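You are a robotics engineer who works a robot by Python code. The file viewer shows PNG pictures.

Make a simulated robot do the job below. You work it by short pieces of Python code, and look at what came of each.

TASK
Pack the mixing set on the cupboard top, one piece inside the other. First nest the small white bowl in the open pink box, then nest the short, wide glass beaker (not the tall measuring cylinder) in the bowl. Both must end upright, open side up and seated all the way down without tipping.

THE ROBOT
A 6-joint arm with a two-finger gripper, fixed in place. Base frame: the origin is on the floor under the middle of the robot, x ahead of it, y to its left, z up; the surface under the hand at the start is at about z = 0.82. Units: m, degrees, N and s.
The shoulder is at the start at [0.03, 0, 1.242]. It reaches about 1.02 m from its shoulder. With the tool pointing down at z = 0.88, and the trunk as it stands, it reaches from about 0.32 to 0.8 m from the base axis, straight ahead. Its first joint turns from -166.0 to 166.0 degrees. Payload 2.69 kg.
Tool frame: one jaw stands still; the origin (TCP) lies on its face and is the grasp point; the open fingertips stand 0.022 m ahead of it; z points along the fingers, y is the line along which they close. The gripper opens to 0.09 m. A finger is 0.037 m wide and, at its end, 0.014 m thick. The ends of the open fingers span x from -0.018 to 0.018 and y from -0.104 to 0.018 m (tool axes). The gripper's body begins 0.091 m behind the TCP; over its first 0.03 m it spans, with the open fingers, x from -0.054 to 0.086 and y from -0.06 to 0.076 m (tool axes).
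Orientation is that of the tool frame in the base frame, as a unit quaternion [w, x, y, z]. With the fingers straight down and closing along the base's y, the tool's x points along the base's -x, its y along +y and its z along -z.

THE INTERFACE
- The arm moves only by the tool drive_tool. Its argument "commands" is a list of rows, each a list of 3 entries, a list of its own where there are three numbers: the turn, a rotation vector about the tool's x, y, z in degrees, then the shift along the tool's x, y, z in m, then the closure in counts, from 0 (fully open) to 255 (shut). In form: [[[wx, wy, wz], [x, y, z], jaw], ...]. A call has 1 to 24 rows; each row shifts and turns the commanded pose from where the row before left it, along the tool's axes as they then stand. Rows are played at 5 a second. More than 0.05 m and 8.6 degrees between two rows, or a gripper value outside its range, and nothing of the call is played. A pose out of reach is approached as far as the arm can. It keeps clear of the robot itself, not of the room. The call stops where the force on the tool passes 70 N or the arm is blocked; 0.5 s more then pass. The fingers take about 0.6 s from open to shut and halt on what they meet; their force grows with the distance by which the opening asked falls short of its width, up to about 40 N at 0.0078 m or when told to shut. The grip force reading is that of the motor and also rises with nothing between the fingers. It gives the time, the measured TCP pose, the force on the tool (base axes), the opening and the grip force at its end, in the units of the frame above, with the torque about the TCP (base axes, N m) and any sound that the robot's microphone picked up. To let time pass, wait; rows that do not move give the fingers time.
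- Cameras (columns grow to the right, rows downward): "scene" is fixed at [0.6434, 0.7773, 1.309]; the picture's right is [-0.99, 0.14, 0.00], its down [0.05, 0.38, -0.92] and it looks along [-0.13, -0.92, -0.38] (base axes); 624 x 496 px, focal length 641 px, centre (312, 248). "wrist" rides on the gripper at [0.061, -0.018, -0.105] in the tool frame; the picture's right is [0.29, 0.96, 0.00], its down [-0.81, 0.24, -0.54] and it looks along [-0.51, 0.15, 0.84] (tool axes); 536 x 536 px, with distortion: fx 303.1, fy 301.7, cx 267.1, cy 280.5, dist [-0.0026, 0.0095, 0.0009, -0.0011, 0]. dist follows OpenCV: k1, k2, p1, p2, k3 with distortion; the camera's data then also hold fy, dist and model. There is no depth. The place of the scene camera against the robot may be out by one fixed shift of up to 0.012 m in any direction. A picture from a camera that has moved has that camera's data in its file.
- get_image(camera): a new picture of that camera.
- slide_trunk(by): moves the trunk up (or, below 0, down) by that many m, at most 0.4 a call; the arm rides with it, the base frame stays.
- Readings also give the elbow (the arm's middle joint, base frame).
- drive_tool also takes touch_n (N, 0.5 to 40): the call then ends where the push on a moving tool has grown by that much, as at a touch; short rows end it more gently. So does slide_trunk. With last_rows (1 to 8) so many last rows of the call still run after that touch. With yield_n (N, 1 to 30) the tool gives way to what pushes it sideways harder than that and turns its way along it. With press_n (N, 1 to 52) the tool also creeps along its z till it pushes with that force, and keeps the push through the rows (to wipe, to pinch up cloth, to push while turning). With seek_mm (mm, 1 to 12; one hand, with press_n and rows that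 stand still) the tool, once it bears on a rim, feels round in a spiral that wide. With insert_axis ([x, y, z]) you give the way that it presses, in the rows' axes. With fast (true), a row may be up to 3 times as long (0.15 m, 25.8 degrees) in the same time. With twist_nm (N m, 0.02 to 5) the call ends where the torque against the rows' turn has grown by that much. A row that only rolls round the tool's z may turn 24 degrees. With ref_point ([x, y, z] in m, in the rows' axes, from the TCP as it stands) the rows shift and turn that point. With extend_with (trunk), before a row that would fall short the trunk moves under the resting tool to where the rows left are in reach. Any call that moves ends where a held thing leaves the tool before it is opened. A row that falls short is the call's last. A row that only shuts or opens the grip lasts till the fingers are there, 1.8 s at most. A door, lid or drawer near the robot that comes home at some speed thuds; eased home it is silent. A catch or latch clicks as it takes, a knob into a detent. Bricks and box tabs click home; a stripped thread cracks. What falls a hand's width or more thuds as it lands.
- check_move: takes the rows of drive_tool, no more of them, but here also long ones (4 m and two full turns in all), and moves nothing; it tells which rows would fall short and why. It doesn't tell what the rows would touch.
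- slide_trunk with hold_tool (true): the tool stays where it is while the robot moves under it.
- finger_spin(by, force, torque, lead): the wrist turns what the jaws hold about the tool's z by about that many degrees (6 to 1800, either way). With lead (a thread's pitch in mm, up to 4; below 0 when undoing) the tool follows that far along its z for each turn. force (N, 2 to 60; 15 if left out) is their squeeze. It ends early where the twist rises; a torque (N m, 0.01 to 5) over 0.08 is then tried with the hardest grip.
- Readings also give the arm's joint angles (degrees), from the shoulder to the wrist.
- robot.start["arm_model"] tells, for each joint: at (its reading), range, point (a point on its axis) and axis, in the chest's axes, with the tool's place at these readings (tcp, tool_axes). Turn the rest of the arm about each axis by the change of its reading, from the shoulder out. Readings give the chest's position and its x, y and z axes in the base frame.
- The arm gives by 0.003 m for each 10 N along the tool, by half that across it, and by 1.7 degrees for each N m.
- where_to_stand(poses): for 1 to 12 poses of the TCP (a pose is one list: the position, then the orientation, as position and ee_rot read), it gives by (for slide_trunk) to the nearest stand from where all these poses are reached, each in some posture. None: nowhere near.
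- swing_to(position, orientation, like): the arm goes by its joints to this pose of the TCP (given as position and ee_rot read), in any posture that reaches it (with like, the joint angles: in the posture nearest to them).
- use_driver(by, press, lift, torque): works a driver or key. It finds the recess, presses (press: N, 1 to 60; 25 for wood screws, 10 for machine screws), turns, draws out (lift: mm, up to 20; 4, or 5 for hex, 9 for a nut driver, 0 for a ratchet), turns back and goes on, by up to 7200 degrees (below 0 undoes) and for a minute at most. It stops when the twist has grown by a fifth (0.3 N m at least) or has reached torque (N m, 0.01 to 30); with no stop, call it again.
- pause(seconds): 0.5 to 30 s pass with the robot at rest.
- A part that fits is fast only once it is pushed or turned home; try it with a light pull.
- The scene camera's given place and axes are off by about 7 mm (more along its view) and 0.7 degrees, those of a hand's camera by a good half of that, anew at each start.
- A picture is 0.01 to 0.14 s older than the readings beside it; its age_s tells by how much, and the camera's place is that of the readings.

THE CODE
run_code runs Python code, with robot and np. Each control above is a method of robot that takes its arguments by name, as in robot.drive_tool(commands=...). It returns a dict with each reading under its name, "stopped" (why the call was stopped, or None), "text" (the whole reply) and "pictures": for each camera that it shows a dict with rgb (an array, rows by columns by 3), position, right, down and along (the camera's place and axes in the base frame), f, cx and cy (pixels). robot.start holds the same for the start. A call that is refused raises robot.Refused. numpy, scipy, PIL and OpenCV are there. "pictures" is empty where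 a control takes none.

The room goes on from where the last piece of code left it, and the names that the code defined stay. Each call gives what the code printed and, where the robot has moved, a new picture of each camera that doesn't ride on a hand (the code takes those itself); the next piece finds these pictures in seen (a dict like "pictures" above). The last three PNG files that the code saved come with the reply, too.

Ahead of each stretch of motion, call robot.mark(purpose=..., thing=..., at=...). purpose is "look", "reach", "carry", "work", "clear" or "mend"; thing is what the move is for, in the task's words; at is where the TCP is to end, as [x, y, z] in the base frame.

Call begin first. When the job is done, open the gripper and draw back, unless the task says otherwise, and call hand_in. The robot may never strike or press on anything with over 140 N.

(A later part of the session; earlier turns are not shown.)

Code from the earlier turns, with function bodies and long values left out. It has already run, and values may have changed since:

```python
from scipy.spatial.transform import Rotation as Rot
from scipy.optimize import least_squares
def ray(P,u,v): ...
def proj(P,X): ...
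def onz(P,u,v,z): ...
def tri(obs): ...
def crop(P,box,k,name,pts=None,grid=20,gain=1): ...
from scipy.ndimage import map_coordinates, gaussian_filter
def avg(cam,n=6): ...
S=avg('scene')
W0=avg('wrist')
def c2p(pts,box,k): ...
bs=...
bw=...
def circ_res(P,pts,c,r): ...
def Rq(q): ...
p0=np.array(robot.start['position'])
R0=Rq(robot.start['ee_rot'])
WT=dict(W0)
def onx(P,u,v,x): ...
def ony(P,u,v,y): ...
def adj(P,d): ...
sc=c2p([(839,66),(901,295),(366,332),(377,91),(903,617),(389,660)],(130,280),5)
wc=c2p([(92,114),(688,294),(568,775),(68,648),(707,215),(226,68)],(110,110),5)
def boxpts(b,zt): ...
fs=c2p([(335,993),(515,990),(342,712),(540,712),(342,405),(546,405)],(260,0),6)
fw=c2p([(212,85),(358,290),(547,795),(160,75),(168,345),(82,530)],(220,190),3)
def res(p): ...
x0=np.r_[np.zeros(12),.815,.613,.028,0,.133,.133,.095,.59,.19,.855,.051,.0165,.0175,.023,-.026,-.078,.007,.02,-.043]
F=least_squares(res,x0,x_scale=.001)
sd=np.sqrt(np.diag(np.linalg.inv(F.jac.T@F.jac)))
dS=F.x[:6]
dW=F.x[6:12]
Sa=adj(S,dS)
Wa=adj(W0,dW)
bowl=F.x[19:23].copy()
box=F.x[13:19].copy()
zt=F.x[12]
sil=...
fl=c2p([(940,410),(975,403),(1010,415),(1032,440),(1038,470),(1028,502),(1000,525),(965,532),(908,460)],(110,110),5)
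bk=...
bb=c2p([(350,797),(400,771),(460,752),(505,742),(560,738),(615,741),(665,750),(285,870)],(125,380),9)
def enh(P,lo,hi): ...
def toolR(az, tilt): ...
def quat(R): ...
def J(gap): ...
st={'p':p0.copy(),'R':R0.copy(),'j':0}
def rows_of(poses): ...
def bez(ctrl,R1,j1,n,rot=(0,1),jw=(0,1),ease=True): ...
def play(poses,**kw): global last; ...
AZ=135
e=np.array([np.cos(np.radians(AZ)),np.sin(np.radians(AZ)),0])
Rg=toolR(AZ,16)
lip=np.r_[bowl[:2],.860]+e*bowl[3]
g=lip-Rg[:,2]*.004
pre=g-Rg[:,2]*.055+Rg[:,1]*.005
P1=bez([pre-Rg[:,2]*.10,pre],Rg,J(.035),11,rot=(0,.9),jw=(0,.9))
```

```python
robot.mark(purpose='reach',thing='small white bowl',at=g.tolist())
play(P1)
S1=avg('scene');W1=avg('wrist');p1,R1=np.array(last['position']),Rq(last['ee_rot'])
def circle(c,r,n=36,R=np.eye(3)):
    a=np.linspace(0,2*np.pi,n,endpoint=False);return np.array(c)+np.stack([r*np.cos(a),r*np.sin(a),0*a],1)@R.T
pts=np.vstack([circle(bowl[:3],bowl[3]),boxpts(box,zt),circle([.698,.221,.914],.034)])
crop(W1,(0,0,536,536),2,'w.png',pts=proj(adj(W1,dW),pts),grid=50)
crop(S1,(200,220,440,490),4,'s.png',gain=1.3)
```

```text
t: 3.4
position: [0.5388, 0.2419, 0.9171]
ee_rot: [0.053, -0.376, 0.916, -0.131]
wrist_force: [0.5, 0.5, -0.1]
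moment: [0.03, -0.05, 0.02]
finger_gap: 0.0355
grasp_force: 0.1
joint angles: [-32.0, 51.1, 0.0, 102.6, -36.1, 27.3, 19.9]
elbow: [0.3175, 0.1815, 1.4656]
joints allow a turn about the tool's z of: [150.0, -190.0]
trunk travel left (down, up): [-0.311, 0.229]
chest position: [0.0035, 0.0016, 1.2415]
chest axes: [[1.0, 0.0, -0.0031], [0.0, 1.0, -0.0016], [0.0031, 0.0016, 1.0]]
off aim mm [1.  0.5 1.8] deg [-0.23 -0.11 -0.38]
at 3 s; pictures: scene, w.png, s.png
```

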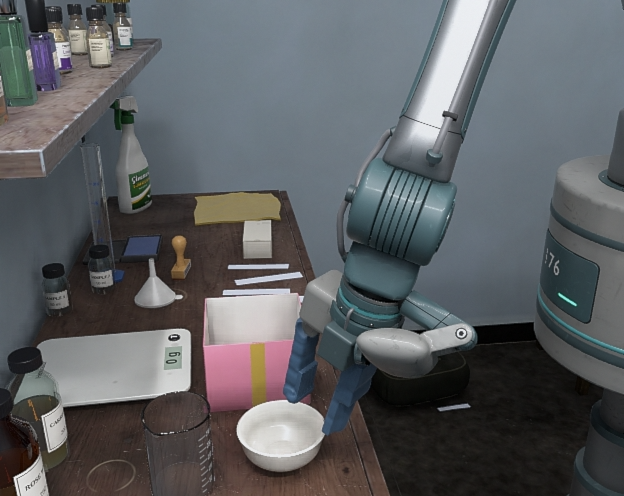

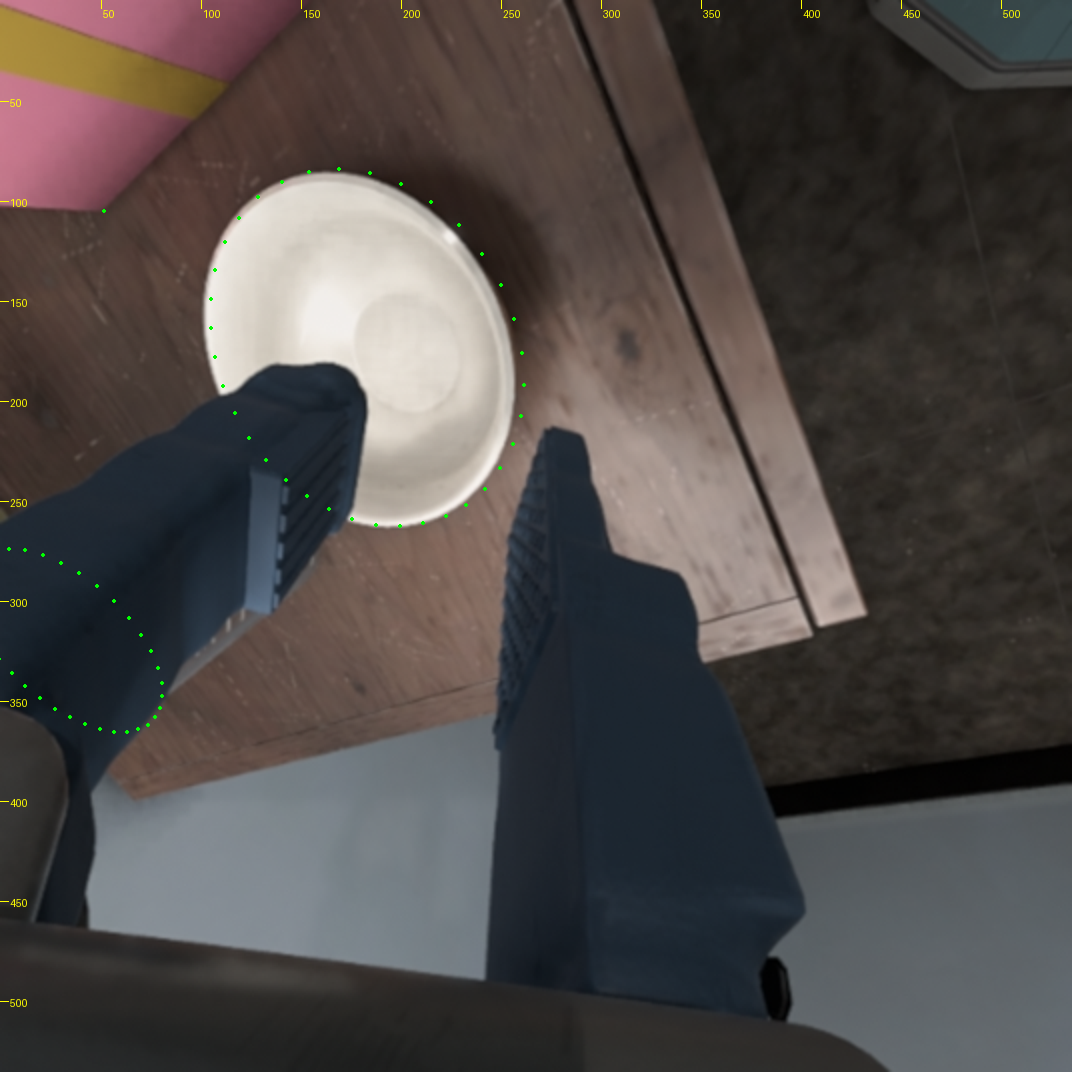

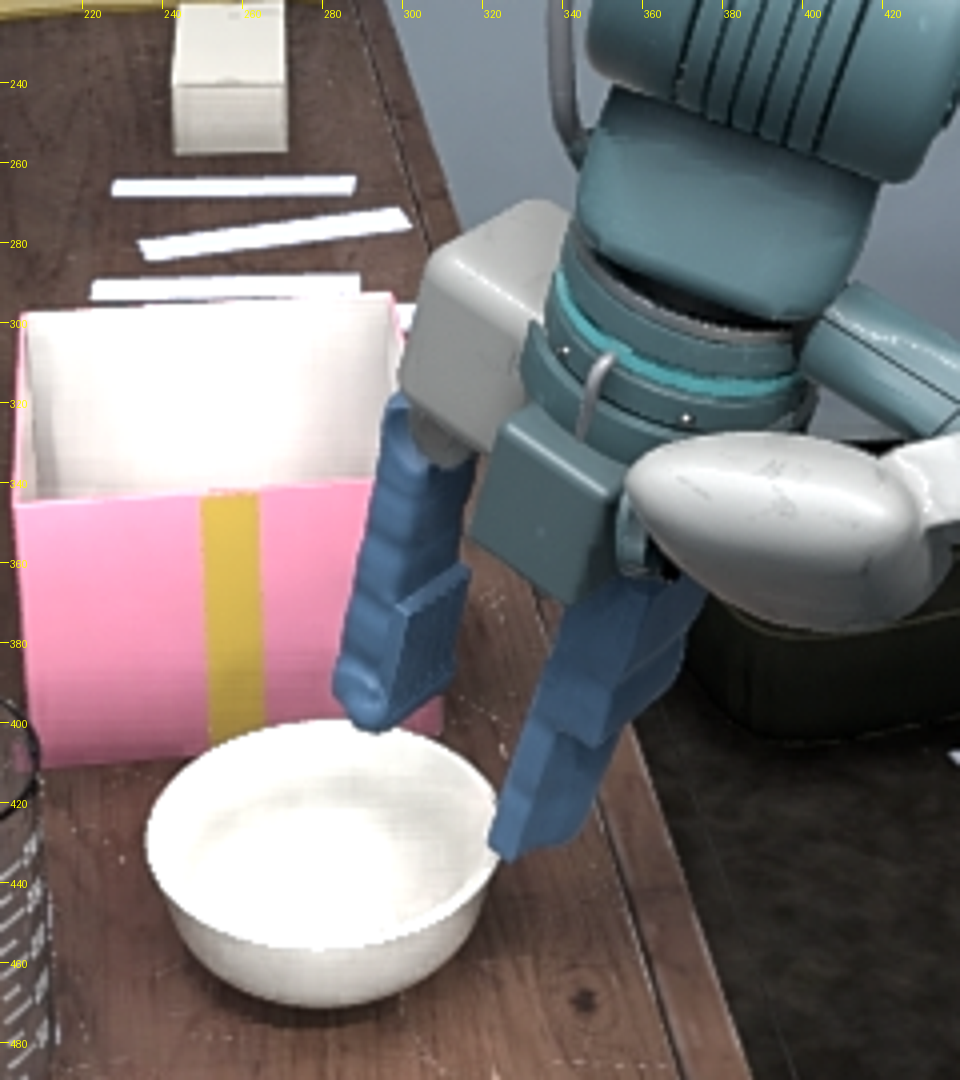

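```python
def rim_edges(P,Pa,c,r,R=np.eye(3),n=72,span=7,thr=12):
    G=gaussian_filter(P['rgb'].astype(float)[...,1],.6);uv=proj(Pa,circle(c,r,n,R));out=[]
    cen=uv.mean(0)
    for i in range(n):
        t=uv[(i+1)%n]-uv[i-1];nr=np.array([t[1],-t[0]]);nr/=np.linalg.norm(nr)
        if nr@(uv[i]-cen)<0:nr=-nr
        s=np.arange(-span,span+.01,.1);q=uv[i]+s[:,None]*nr
        if q.min()<2 or q[:,0].max()>G.shape[1]-3 or q[:,1].max()>G.shape[0]-3: continue
        v=map_coordinates(G,[q[:,1],q[:,0]],order=3);d=np.gradient(v,.1);k=d.argmin()
        if d[k]<-thr and 3<k<len(s)-4: out.append(q[k])
    return np.array(out)
b1=rim_edges(W1,adj(W1,dW),bowl[:3],bowl[3],thr=25)
b1=b1[~((b1[:,0]<180)&(b1[:,1]>188))]
b0=rim_edges(W0,Wa,bowl[:3],bowl[3],span=3,thr=20); b0=b0[~((b0[:,0]<299)&(b0[:,1]>210))]
bS=rim_edges(S,Sa,bowl[:3],bowl[3],span=2.5,thr=15)
print(len(b1),len(b0),len(bS))
crop(W1,(90,70,320,300),4,'a.png',pts=b1)
crop(S1,(270,350,390,490),7,'b.png',gain=1.6,grid=10)
crop(W0,(250,120,450,260),5,'c.png',pts=b0)
```

```text
57 55 72
at 3 s; pictures: a.png, b.png, c.png
```

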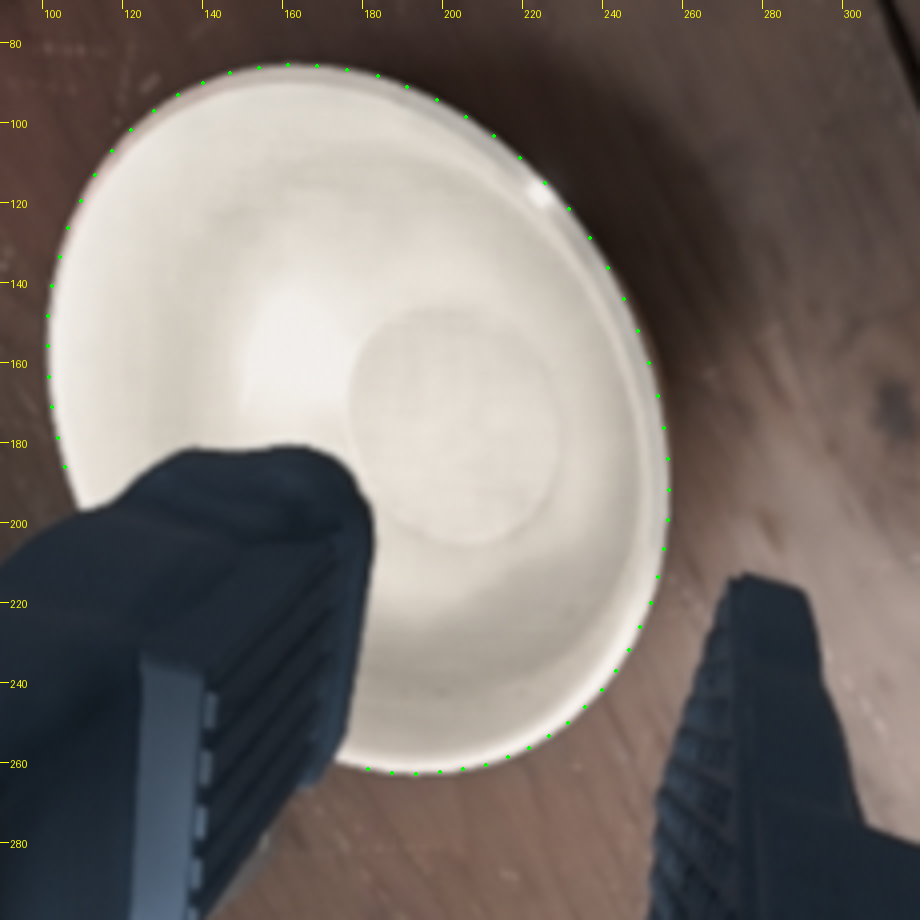

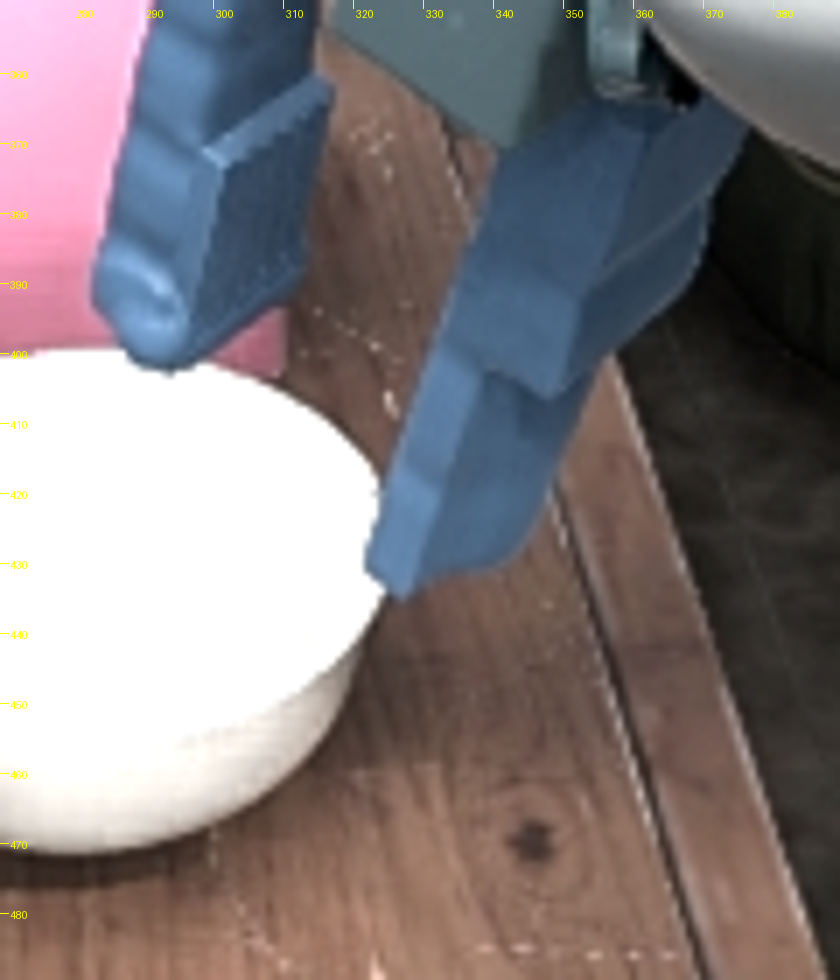

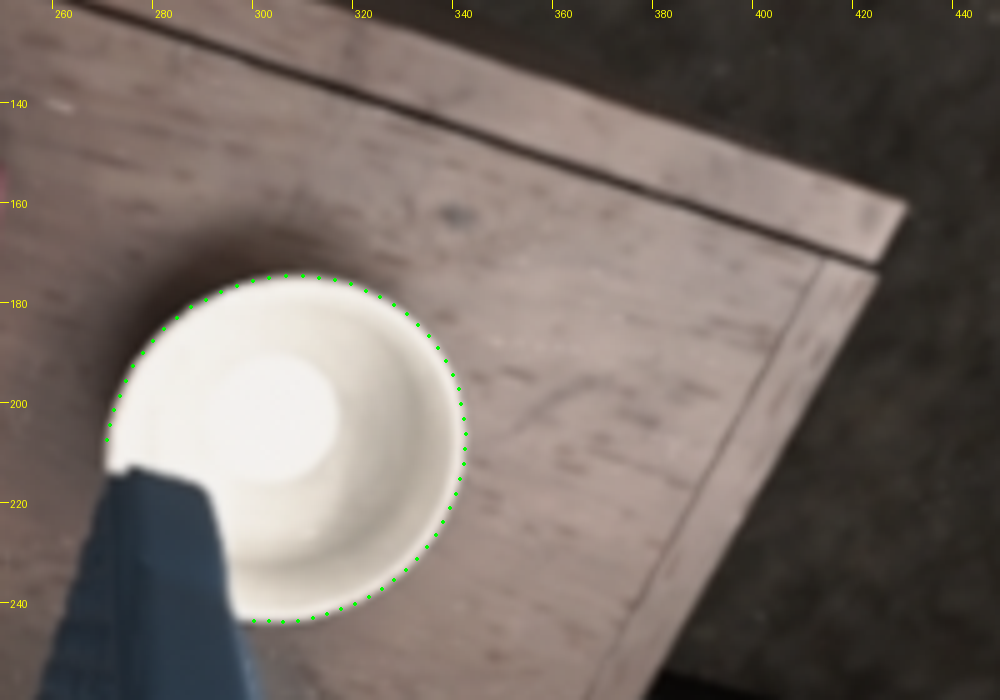

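```python
kn=[c2p([(533,841)],(270,350),7)[0],c2p([(456,215)],(250,120),5)[0],c2p([(893,410)],(90,70),4)[0]]
cn=[c2p([(909,205)],(250,120),5)[0],np.array([867/2-.5,614/2-.5])]
fs1=c2p([(364,568),(404,600),(553,400),(700,268)],(270,350),7)
fl1=c2p([(347,410),(362,345),(400,313),(445,306),(500,328),(545,385),(558,450),(543,505),(505,538),(460,545),(400,520)],(90,70),4)
def res2(p):
    Sa=adj(S,p[:6]);Wa=adj(adj(W0,p[6:12]),p[35:41]);Wb=adj(adj(W1,p[6:12]),p[41:47]);zt=p[12];B=boxpts(p[13:19],zt);bw_=p[19:23]
    w1,w2,z1,z2,z3,y1,y2,z4=p[23:31];K=np.r_[p[31:33],zt];C=np.r_[p[33:35],zt]
    T=lambda a:np.array(a)@R0.T+p0;T1=lambda a:np.array(a)@R1.T+p1
    r=[p[:3]/[.004,.004,.007],p[3:6]/np.radians(.45),p[6:9]/.0025,p[9:12]/np.radians(.25),[(zt-.82)/.004,(z1-.022)/.002],p[35:47]/([.0004]*3+[.001]*3+[.0004]*3+[.001]*3)]
    r+=[(proj(Sa,B[:6])-sc).ravel()/.5,(proj(Wa,B[[0,1,2,3,4,6]])-wc).ravel()/.5,(proj(Wb,B[5])[0]-[51.5,104.5])/.7]
    r+=[(proj(Sa,K)[0]-kn[0])/.5,(proj(Wa,K)[0]-kn[1])/.6,(proj(Wb,K)[0]-kn[2])/1,(proj(Wa,C)[0]-cn[0])/.6,(proj(Wb,C)[0]-cn[1])/.7]
    r+=[(proj(Sa,T([[-w1,y1,z1],[w1,y1,z1],[-w2,y2,z2],[w2,y2,z2],[-w2,y2,z3],[w2,y2,z3]]))-fs).ravel()/.8]
    r+=[(proj(Sa,T1([[-w1,0,z1],[-w1,y1,z1],[-w2,y2,z2],[w2,y2,z2]]))-fs1).ravel()/.8]
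    r+=[(proj(Wa,T([[w1,y1,z1],[w2,y2,z2],[w2,y2,z3],[w1,0,z1],[w1,0,z4],[-w1,0,z4]]))-fw).ravel()/3]
    r+=[circ_res(Sa,bS,bw_[:3],bw_[3])/.001,circ_res(Wa,b0,bw_[:3],bw_[3]+.0004)/.001,circ_res(Wb,b1,bw_[:3],bw_[3])/.0006,circ_res(Wb,fl1,np.r_[bw_[:2],p[47]],p[48])/.0006]
    return np.concatenate(r)
F2=least_squares(res2,np.r_[F.x,.515,.21,.46,.33,np.zeros(12),.825,.02],x_scale=.001)
sd=np.sqrt(np.diag(np.linalg.inv(F2.jac.T@F2.jac)))
for n,sl in [('S',slice(0,6)),('W',slice(6,12)),('zt',slice(12,13)),('box',slice(13,19)),('bowl',slice(19,23)),('fing',slice(23,31)),('floor',slice(47,49))]: print(n,F2.x[sl],sd[sl])
print(np.round(F2.fun[:100],1),F2.fun[100:].std())
print(R1.T@(W1['position']-p1),R1.T@W1['along'])
```

```text
S [ 0.0028 -0.008  -0.0076  0.002   0.004   0.0023] [0.0022 0.0021 0.0015 0.0026 0.0033 0.0016]
W [ 0.0014  0.001  -0.0018 -0.0079 -0.002   0.0064] [0.0006 0.0009 0.0013 0.0019 0.0022 0.0028]
zt [0.8191] [0.0013]
box [ 0.6097  0.0315 -0.0044  0.1302  0.1303  0.0964] [0.0007 0.0008 0.0036 0.0005 0.0005 0.0005]
bowl [0.5909 0.1917 0.8607 0.0503] [0.0005 0.0007 0.0013 0.0001]
fing [ 0.0154  0.0176  0.0227 -0.0307 -0.0809  0.0082  0.0204 -0.0416] [0.0004 0.0003 0.0013 0.0014 0.0014 0.0008 0.0006 0.0017]
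floor [0.8264 0.0199] [0.0014 0.0002]
[ 0.7 -2.  -1.1  0.3  0.5  0.3  0.6  0.4 -0.7 -1.8 -0.5  1.5 -0.2  0.3 -0.6  0.  -0.4 -0.6 -0.3  0.4  0.7  0.   0.3  0.2  0.2 -0.1 -0.3 -0.8 -0.2
 -0.1  0.8  0.5 -0.6  0.8 -0.7  1.1  1.4  1.2 -0.7 -0.6 -0.2  0.1 -0.4 -0.6 -0.3  0.5 -0.5  0.2  1.6 -0.7 -1.4  0.7  0.2 -0.9  0.2  0.7  0.3  0.3
 -0.6 -0.3  0.1  0.4  1.6  0.7 -0.6 -0.1 -0.3 -0.4  0.8 -1.7 -0.3  0.2  0.8 -0.7 -0.3 -0.7  0.3 -0.4  0.2  0.1 -1.6  2.5 -0.4  0.2  0.3  0.1 -0.3
 -0.2 -0.4 -0.3 -0.1 -2.1  0.1  1.9 -0.3 -0.2  0.1 -0.1  0.   0.2] 0.26632095577176584
[ 0.0608 -0.0182 -0.106 ] [-0.5132  0.1559  0.8441]
at 3 s; pictures: none, as the robot has not moved
```

```python
dS=F2.x[:6];dW=F2.x[6:12];Sa=adj(S,dS);bowl=F2.x[19:23].copy();box=F2.x[13:19].copy();zt=F2.x[12]
def rebase(): st.update(p=np.array(last['position']),R=Rq(last['ee_rot']))
rebase()
lip=bowl[:3]+e*bowl[3]
g=lip-Rg[:,2]*.002+Rg[:,1]*.0008
robot.mark(purpose='reach',thing='small white bowl',at=g.tolist())
play(bez([g-Rg[:,2]*.015+Rg[:,1]*.004,g],Rg,J(.02),6))
S2=avg('scene');W2=avg('wrist');p2,R2=np.array(last['position']),Rq(last['ee_rot'])
pts=np.vstack([circle(bowl[:3],bowl[3]),circle(np.r_[bowl[:2],.8264],.02,18)])
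crop(W2,(0,0,536,536),2,'w.png',pts=proj(adj(W2,dW),pts),grid=50)
crop(S2,(225,350,385,490),6,'s.png',gain=1.1)
```

```text
t: 4.9
position: [0.5538, 0.2281, 0.8614]
ee_rot: [0.052, -0.381, 0.914, -0.128]
wrist_force: [0.1, 0.5, 0.0]
moment: [0.0, -0.01, -0.05]
finger_gap: 0.0218
grasp_force: 0.1
joint angles: [-29.9, 58.1, 0.0, 99.0, -40.8, 23.9, 22.5]
elbow: [0.347, 0.1817, 1.4231]
joints allow a turn about the tool's z of: [150.0, -190.0]
trunk travel left (down, up): [-0.311, 0.229]
chest position: [0.0039, 0.0016, 1.2415]
chest axes: [[1.0, 0.0, -0.0034], [0.0, 1.0, -0.0016], [0.0034, 0.0016, 1.0]]
off aim mm [-0.7 -0.1 -1.1] deg [-0.02  0.18  0.24]
at 5 s; pictures: scene, w.png, s.png
```

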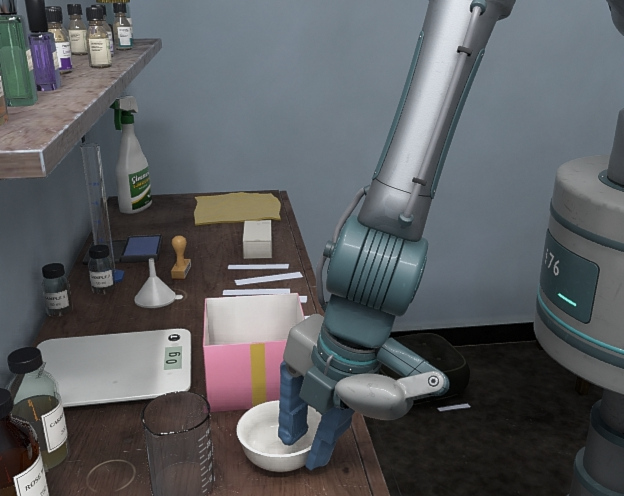

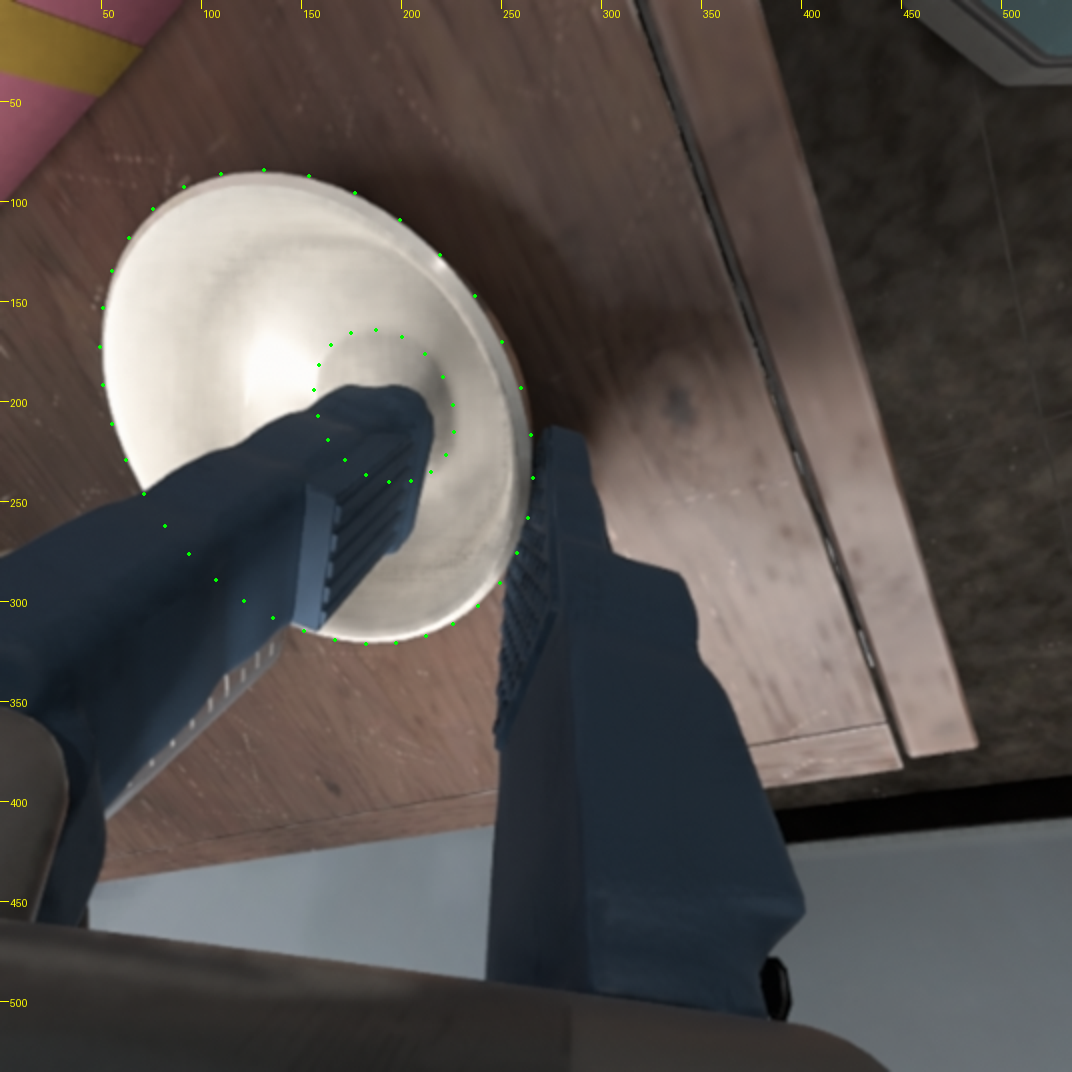

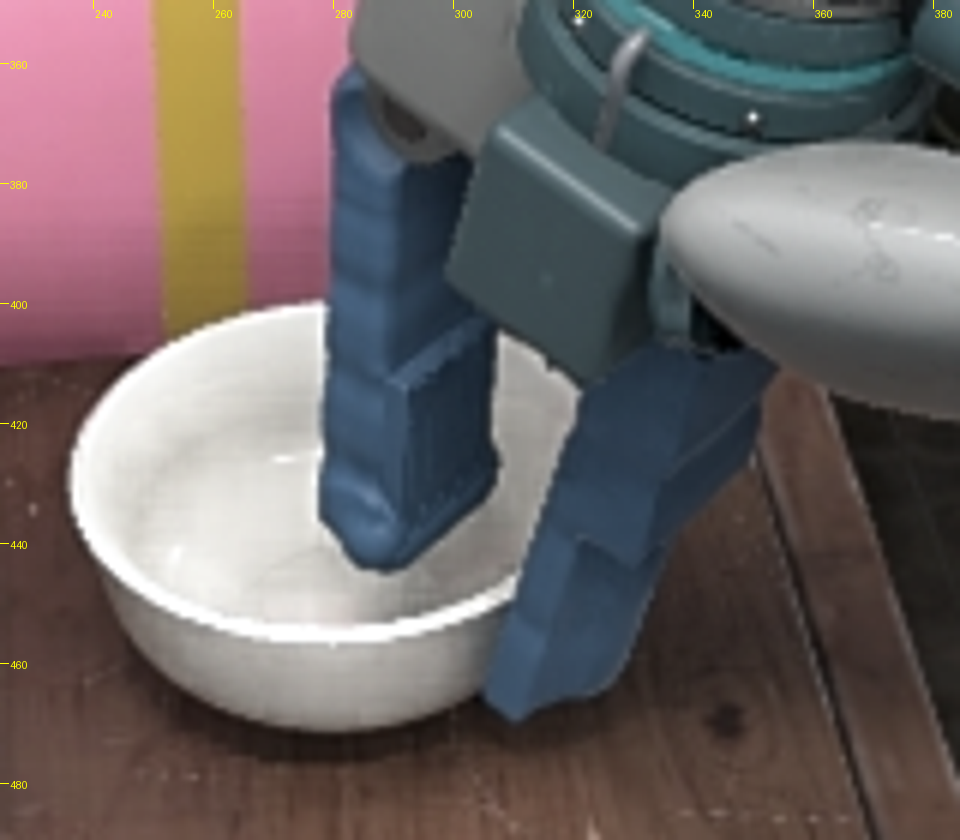

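```python
def hold(js): return [(st['p'],st['R'],j) for j in js]
play(hold([J(.011),255,255]))
S3=avg('scene');W3=avg('wrist');p3,R3=np.array(last['position']),Rq(last['ee_rot'])
def fit_rim(obs,c0,R_0=np.eye(3),r=None):
    r=r or bowl[3]
    def rs(p):
        n=Rot.from_rotvec([p[3],p[4],0]).as_matrix()[:,2];out=[]
        for P,uv,sg in obs:
            D=np.array([ray(P,u,v) for u,v in uv]);X=P['position']+D*(((p[:3]-P['position'])@n)/(D@n))[:,None]
            out.append((np.linalg.norm(X-p[:3],axis=1)-r)/sg)
        return np.concatenate(out)
    n0=R_0[:,2];f=least_squares(rs,np.r_[c0,-n0[1],n0[0]],x_scale=[.001]*3+[.02]*2,loss='cauchy')
    return f.x[:3],Rot.from_rotvec([f.x[3],f.x[4],0]).as_matrix(),np.median(abs(f.fun))
for Wk in (W2,W3):
    b=rim_edges(Wk,adj(Wk,dW),bowl[:3],bowl[3],span=14,thr=20); b=b[~((b[:,0]<165)&(b[:,1]>225))]
    c,Rb,md=fit_rim([(adj(Wk,dW),b,.0004)],bowl[:3]);print(c,Rb[:,2],md,len(b))
crop(W3,(0,0,536,536),2,'w.png',pts=np.vstack([proj(adj(W3,dW),pts)]),grid=50)
crop(S3,(225,350,385,490),6,'s.png',gain=1.1,pts=proj(Sa,circle(bowl[:3],bowl[3])))
```

```text
t: 6.1
position: [0.5537, 0.2282, 0.8614]
ee_rot: [0.053, -0.379, 0.915, -0.125]
wrist_force: [-0.3, -0.4, 0.6]
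mean force: [-0.03, -0.19, 0.05]
moment: [-0.05, 0.0, -0.01]
finger_gap: 0.0059
grasp_force: 38.9
joint angles: [-29.7, 58.0, 0.0, 99.2, -40.5, 23.5, 22.1]
elbow: [0.3493, 0.1832, 1.4224]
joints allow a turn about the tool's z of: [150.0, -190.0]
trunk travel left (down, up): [-0.311, 0.229]
chest position: [0.0039, 0.0016, 1.2415]
chest axes: [[1.0, 0.0, -0.0034], [0.0, 1.0, -0.0016], [0.0034, 0.0016, 1.0]]
off aim mm [-0.8 -0.  -1.1] deg [0.37 0.18 0.02]
[0.5917 0.1916 0.8596] [-0.0019 -0.0045  1.    ] 0.07908085654402021 54
[0.5904 0.1911 0.8605] [ 0.0025 -0.0122  0.9999] 0.05893043726655847 48
at 6 s; pictures: scene, w.png, s.png
```

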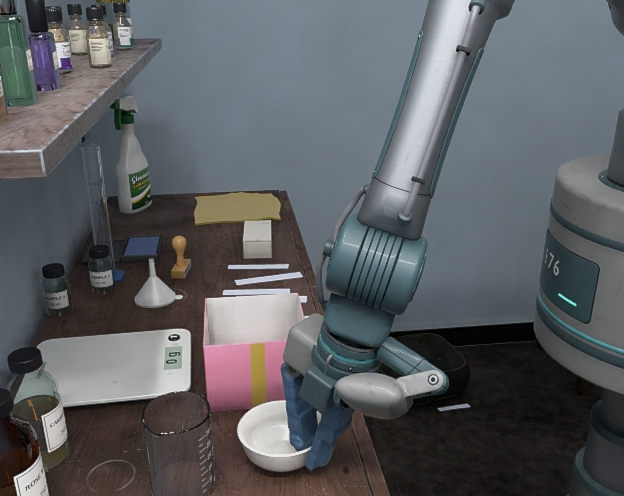

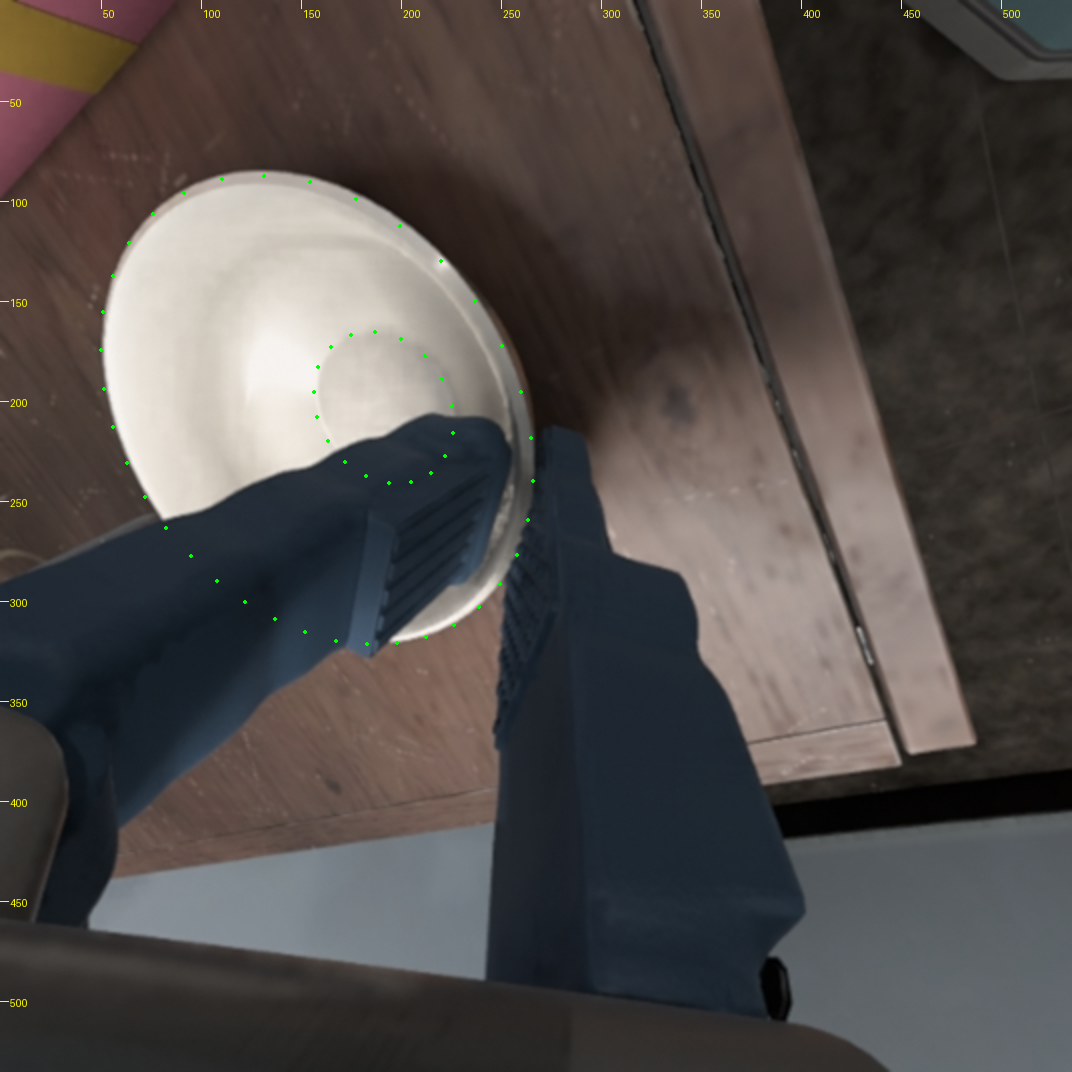

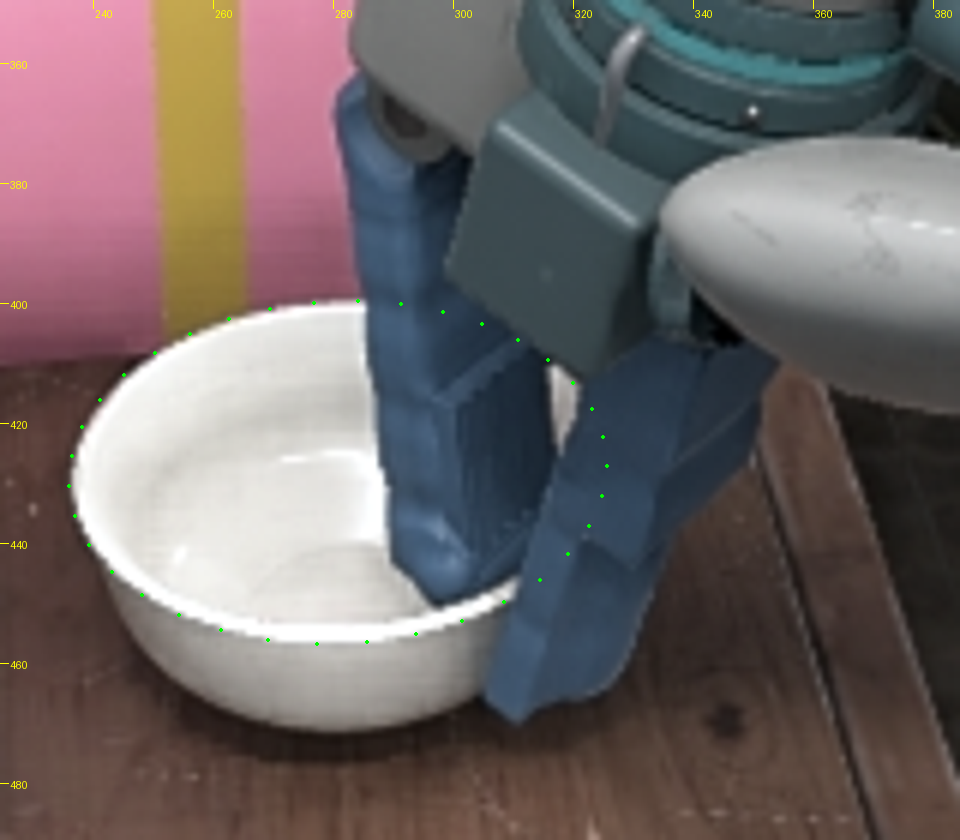

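```python
c_t=R3.T@(np.array([.5905,.1915,.8605])-p3);Rb_t=R3.T.copy();print(c_t)
prof=[(0.0015,.049),(0,.0503),(-.012,.046),(-.021,.044),(-.027,.0405),(-.033,.034),(-.0413,.023)]
def bowl_t(): return np.vstack([circle([0,0,z],r,48) for z,r in prof])@Rb_t.T+c_t
fing=np.array([[sx*.018,.021,z] for sx in(-1,1) for z in np.arange(-.081,-.028,.001)]+[[sx*.018,.014,z] for sx in(-1,1) for z in np.arange(-.03,.023,.001)])
top=zt+box[5];hin=.065-.0025;floor=zt+.0025
def place(th,s):
    R=toolR(AZ,th);B=bowl_t()@R.T
    p=np.r_[box[:2]-e[:2]*s-(R@c_t)[:2],floor-B[:,2].min()]
    Fp=fing@R.T+p;Fp=Fp[Fp[:,2]<top]
    return p,R,hin-abs((B+p)[:,:2]-box[:2]).max(),hin-abs(Fp[:,:2]-box[:2]).max()
for th in (16,14,12,11,10,8):
    best=max(np.arange(0,.02,.0005),key=lambda s:min(place(th,s)[2:]));p,R,a,b=place(th,best);print(th,round(best,4),p,round(a*1000,1),round(b*1000,1))
pp,Rp,_,_=place(11,.013)
ab=pp+[0,0,top-floor+.016]
rebase();
P2=bez([st['p']+[0,0,.10],st['p']+[0,0,.16],ab+[0,0,.05],ab],Rp,255,12,rot=(.2,.9))
for q,Q,j in P2:
    B=bowl_t()@Q.T+q;d=np.maximum(np.c_[abs(B[:,:2]-box[:2])-.065,B[:,2]-top],0);print(q,round(np.linalg.norm(d,axis=1).min()*1000))
print(robot.check_move(commands=rows_of(P2))['text'])
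```

```text
[-0.0001 -0.0498  0.0149]
16 0.018 [0.5856 0.0555 0.8636] -0.5 -0.3
14 0.0165 [0.5846 0.0565 0.8659] 0.5 0.7
12 0.015 [0.5836 0.0575 0.8684] 1.6 1.5
11 0.0145 [0.5833 0.0578 0.8697] 2.0 2.1
10 0.014 [0.583  0.0581 0.8709] 2.4 2.6
8 0.013 [0.5825 0.0586 0.8733] 3.2 3.5
[0.5537 0.2282 0.8716] 45
[0.5537 0.228  0.8893] 44
[0.554  0.2265 0.913 ] 43
[0.5549 0.2212 0.9406] 44
[0.5571 0.2079 0.9685] 42
[0.5611 0.1845 0.9906] 42
[0.566  0.155  1.0036] 43
[0.5711 0.1248 1.0087] 47
[0.5758 0.097  1.0073] 44
[0.5796 0.0748 1.0005] 37
[0.5818 0.0616 0.9893] 26
[0.5822 0.0589 0.9796] 16
every row is in reach
at 6 s; pictures: scene
```

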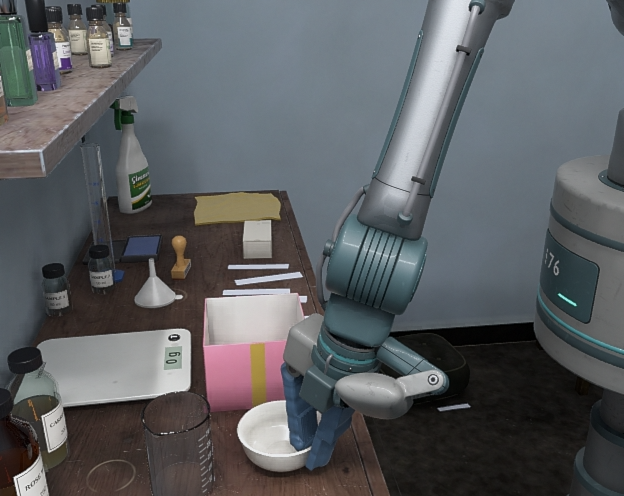

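```python
pp,Rp,_,_=place(10,.014)
ab=place(10,.003)[0]+[0,0,top-floor+.012]
P2=bez([st['p']+[0,0,.09],st['p']+[0,0,.14],ab+[0,0,.045],ab],Rp,255,13,rot=(.3,.95))
robot.mark(purpose='carry',thing='small white bowl',at=pp.tolist())
play(P2)
S4=avg('scene');W4=avg('wrist');p4,R4=np.array(last['position']),Rq(last['ee_rot'])
def boxline(b,zt,ins=0,n=8):
    b=b.copy();b[3:5]-=2*ins;B=boxpts(b,zt)[:4];return np.vstack([B[i]+(B[(i+1)%4]-B[i])*t for i in range(4) for t in np.arange(n)/n])
pts=np.vstack([circle(p4+R4@c_t,bowl[3],36,R4@Rb_t),boxline(box,zt)])
crop(W4,(0,0,536,536),2,'w.png',pts=proj(adj(W4,dW),pts),grid=50)
crop(S4,(170,180,370,420),4,'s.png',pts=proj(Sa,pts))
```

```text
t: 8.1
position: [0.5593, 0.1797, 0.9823]
ee_rot: [0.049, -0.382, 0.916, -0.113]
wrist_force: [0.8, -0.7, 0.6]
moment: [0.01, -0.01, -0.02]
finger_gap: 0.0001
grasp_force: 30.8
joint angles: [-24.3, 42.4, 0.0, 106.3, -28.0, 28.8, 3.4]
elbow: [0.306, 0.1261, 1.5129]
joints allow a turn about the tool's z of: [170.0, -170.0]
trunk travel left (down, up): [-0.311, 0.229]
chest position: [0.0037, 0.0013, 1.2415]
chest axes: [[1.0, 0.0001, -0.0032], [-0.0001, 1.0, -0.0013], [0.0032, 0.0013, 1.0]]
stopped in row 7: the held thing left the tool; the commanded pose is now the measured one
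off aim mm [-15.9 113.8   5.5] deg [-2.79 -3.08  0.29]
at 8 s; pictures: scene, w.png, s.png
```

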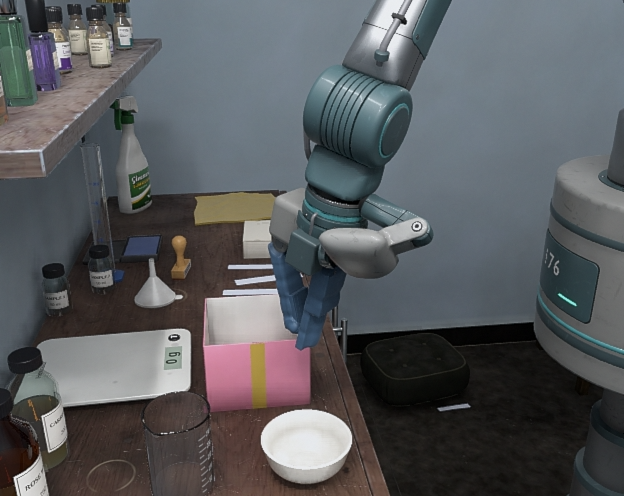

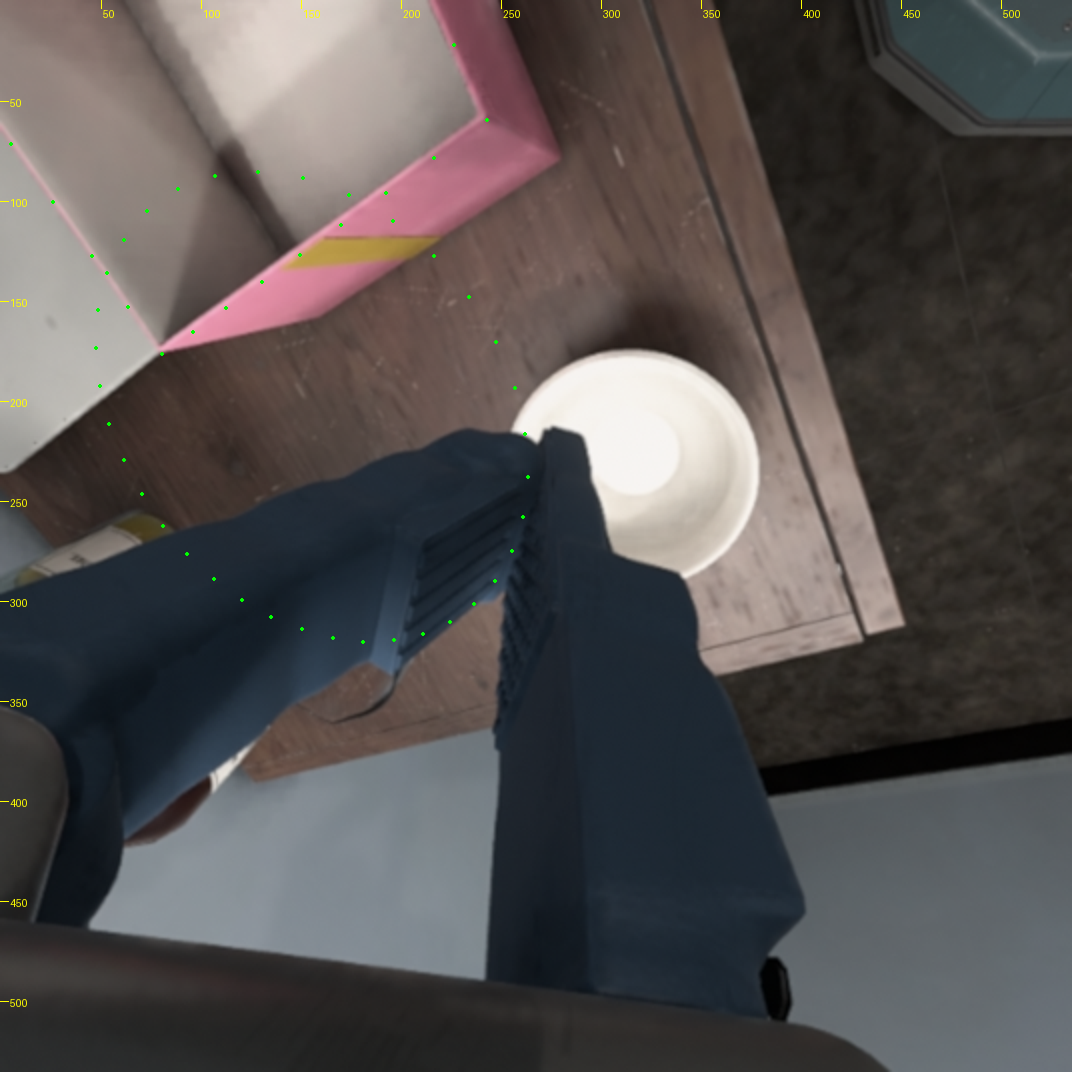

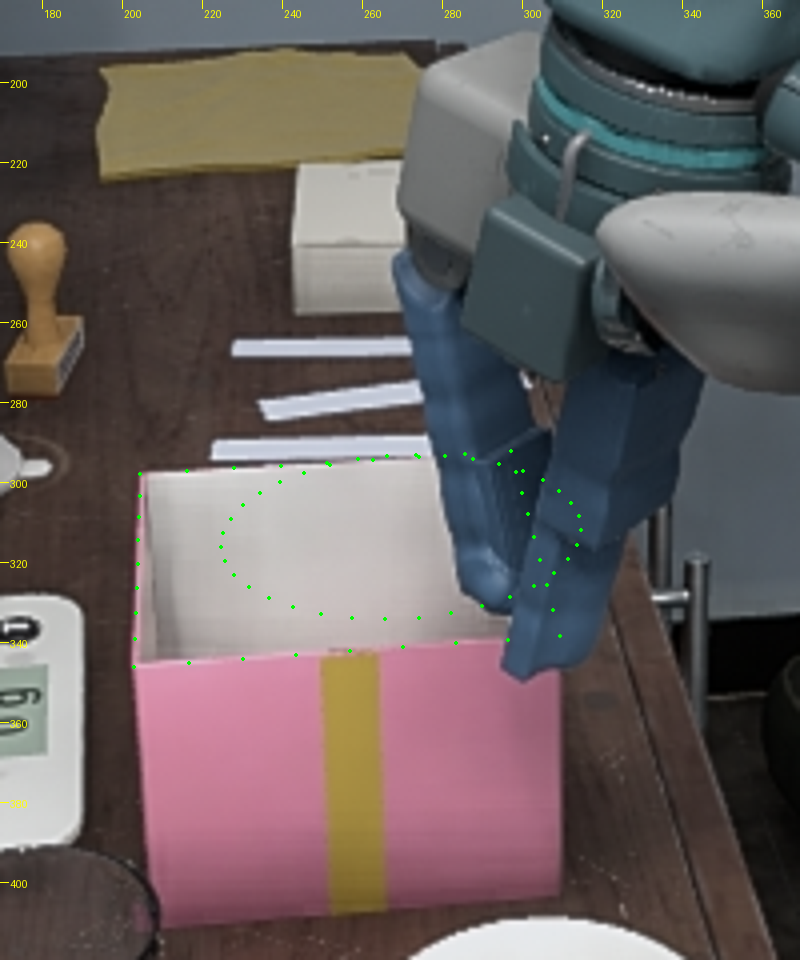

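```python
crop(W4,(150,195,320,365),6,'a.png',gain=3.5,grid=10)
crop(S4,(255,255,355,360),10,'b.png',gain=2,grid=10)
crop(W3,(150,185,320,355),6,'c.png',gain=3,grid=10)
```

```text
at 8 s; pictures: a.png, b.png, c.png
```

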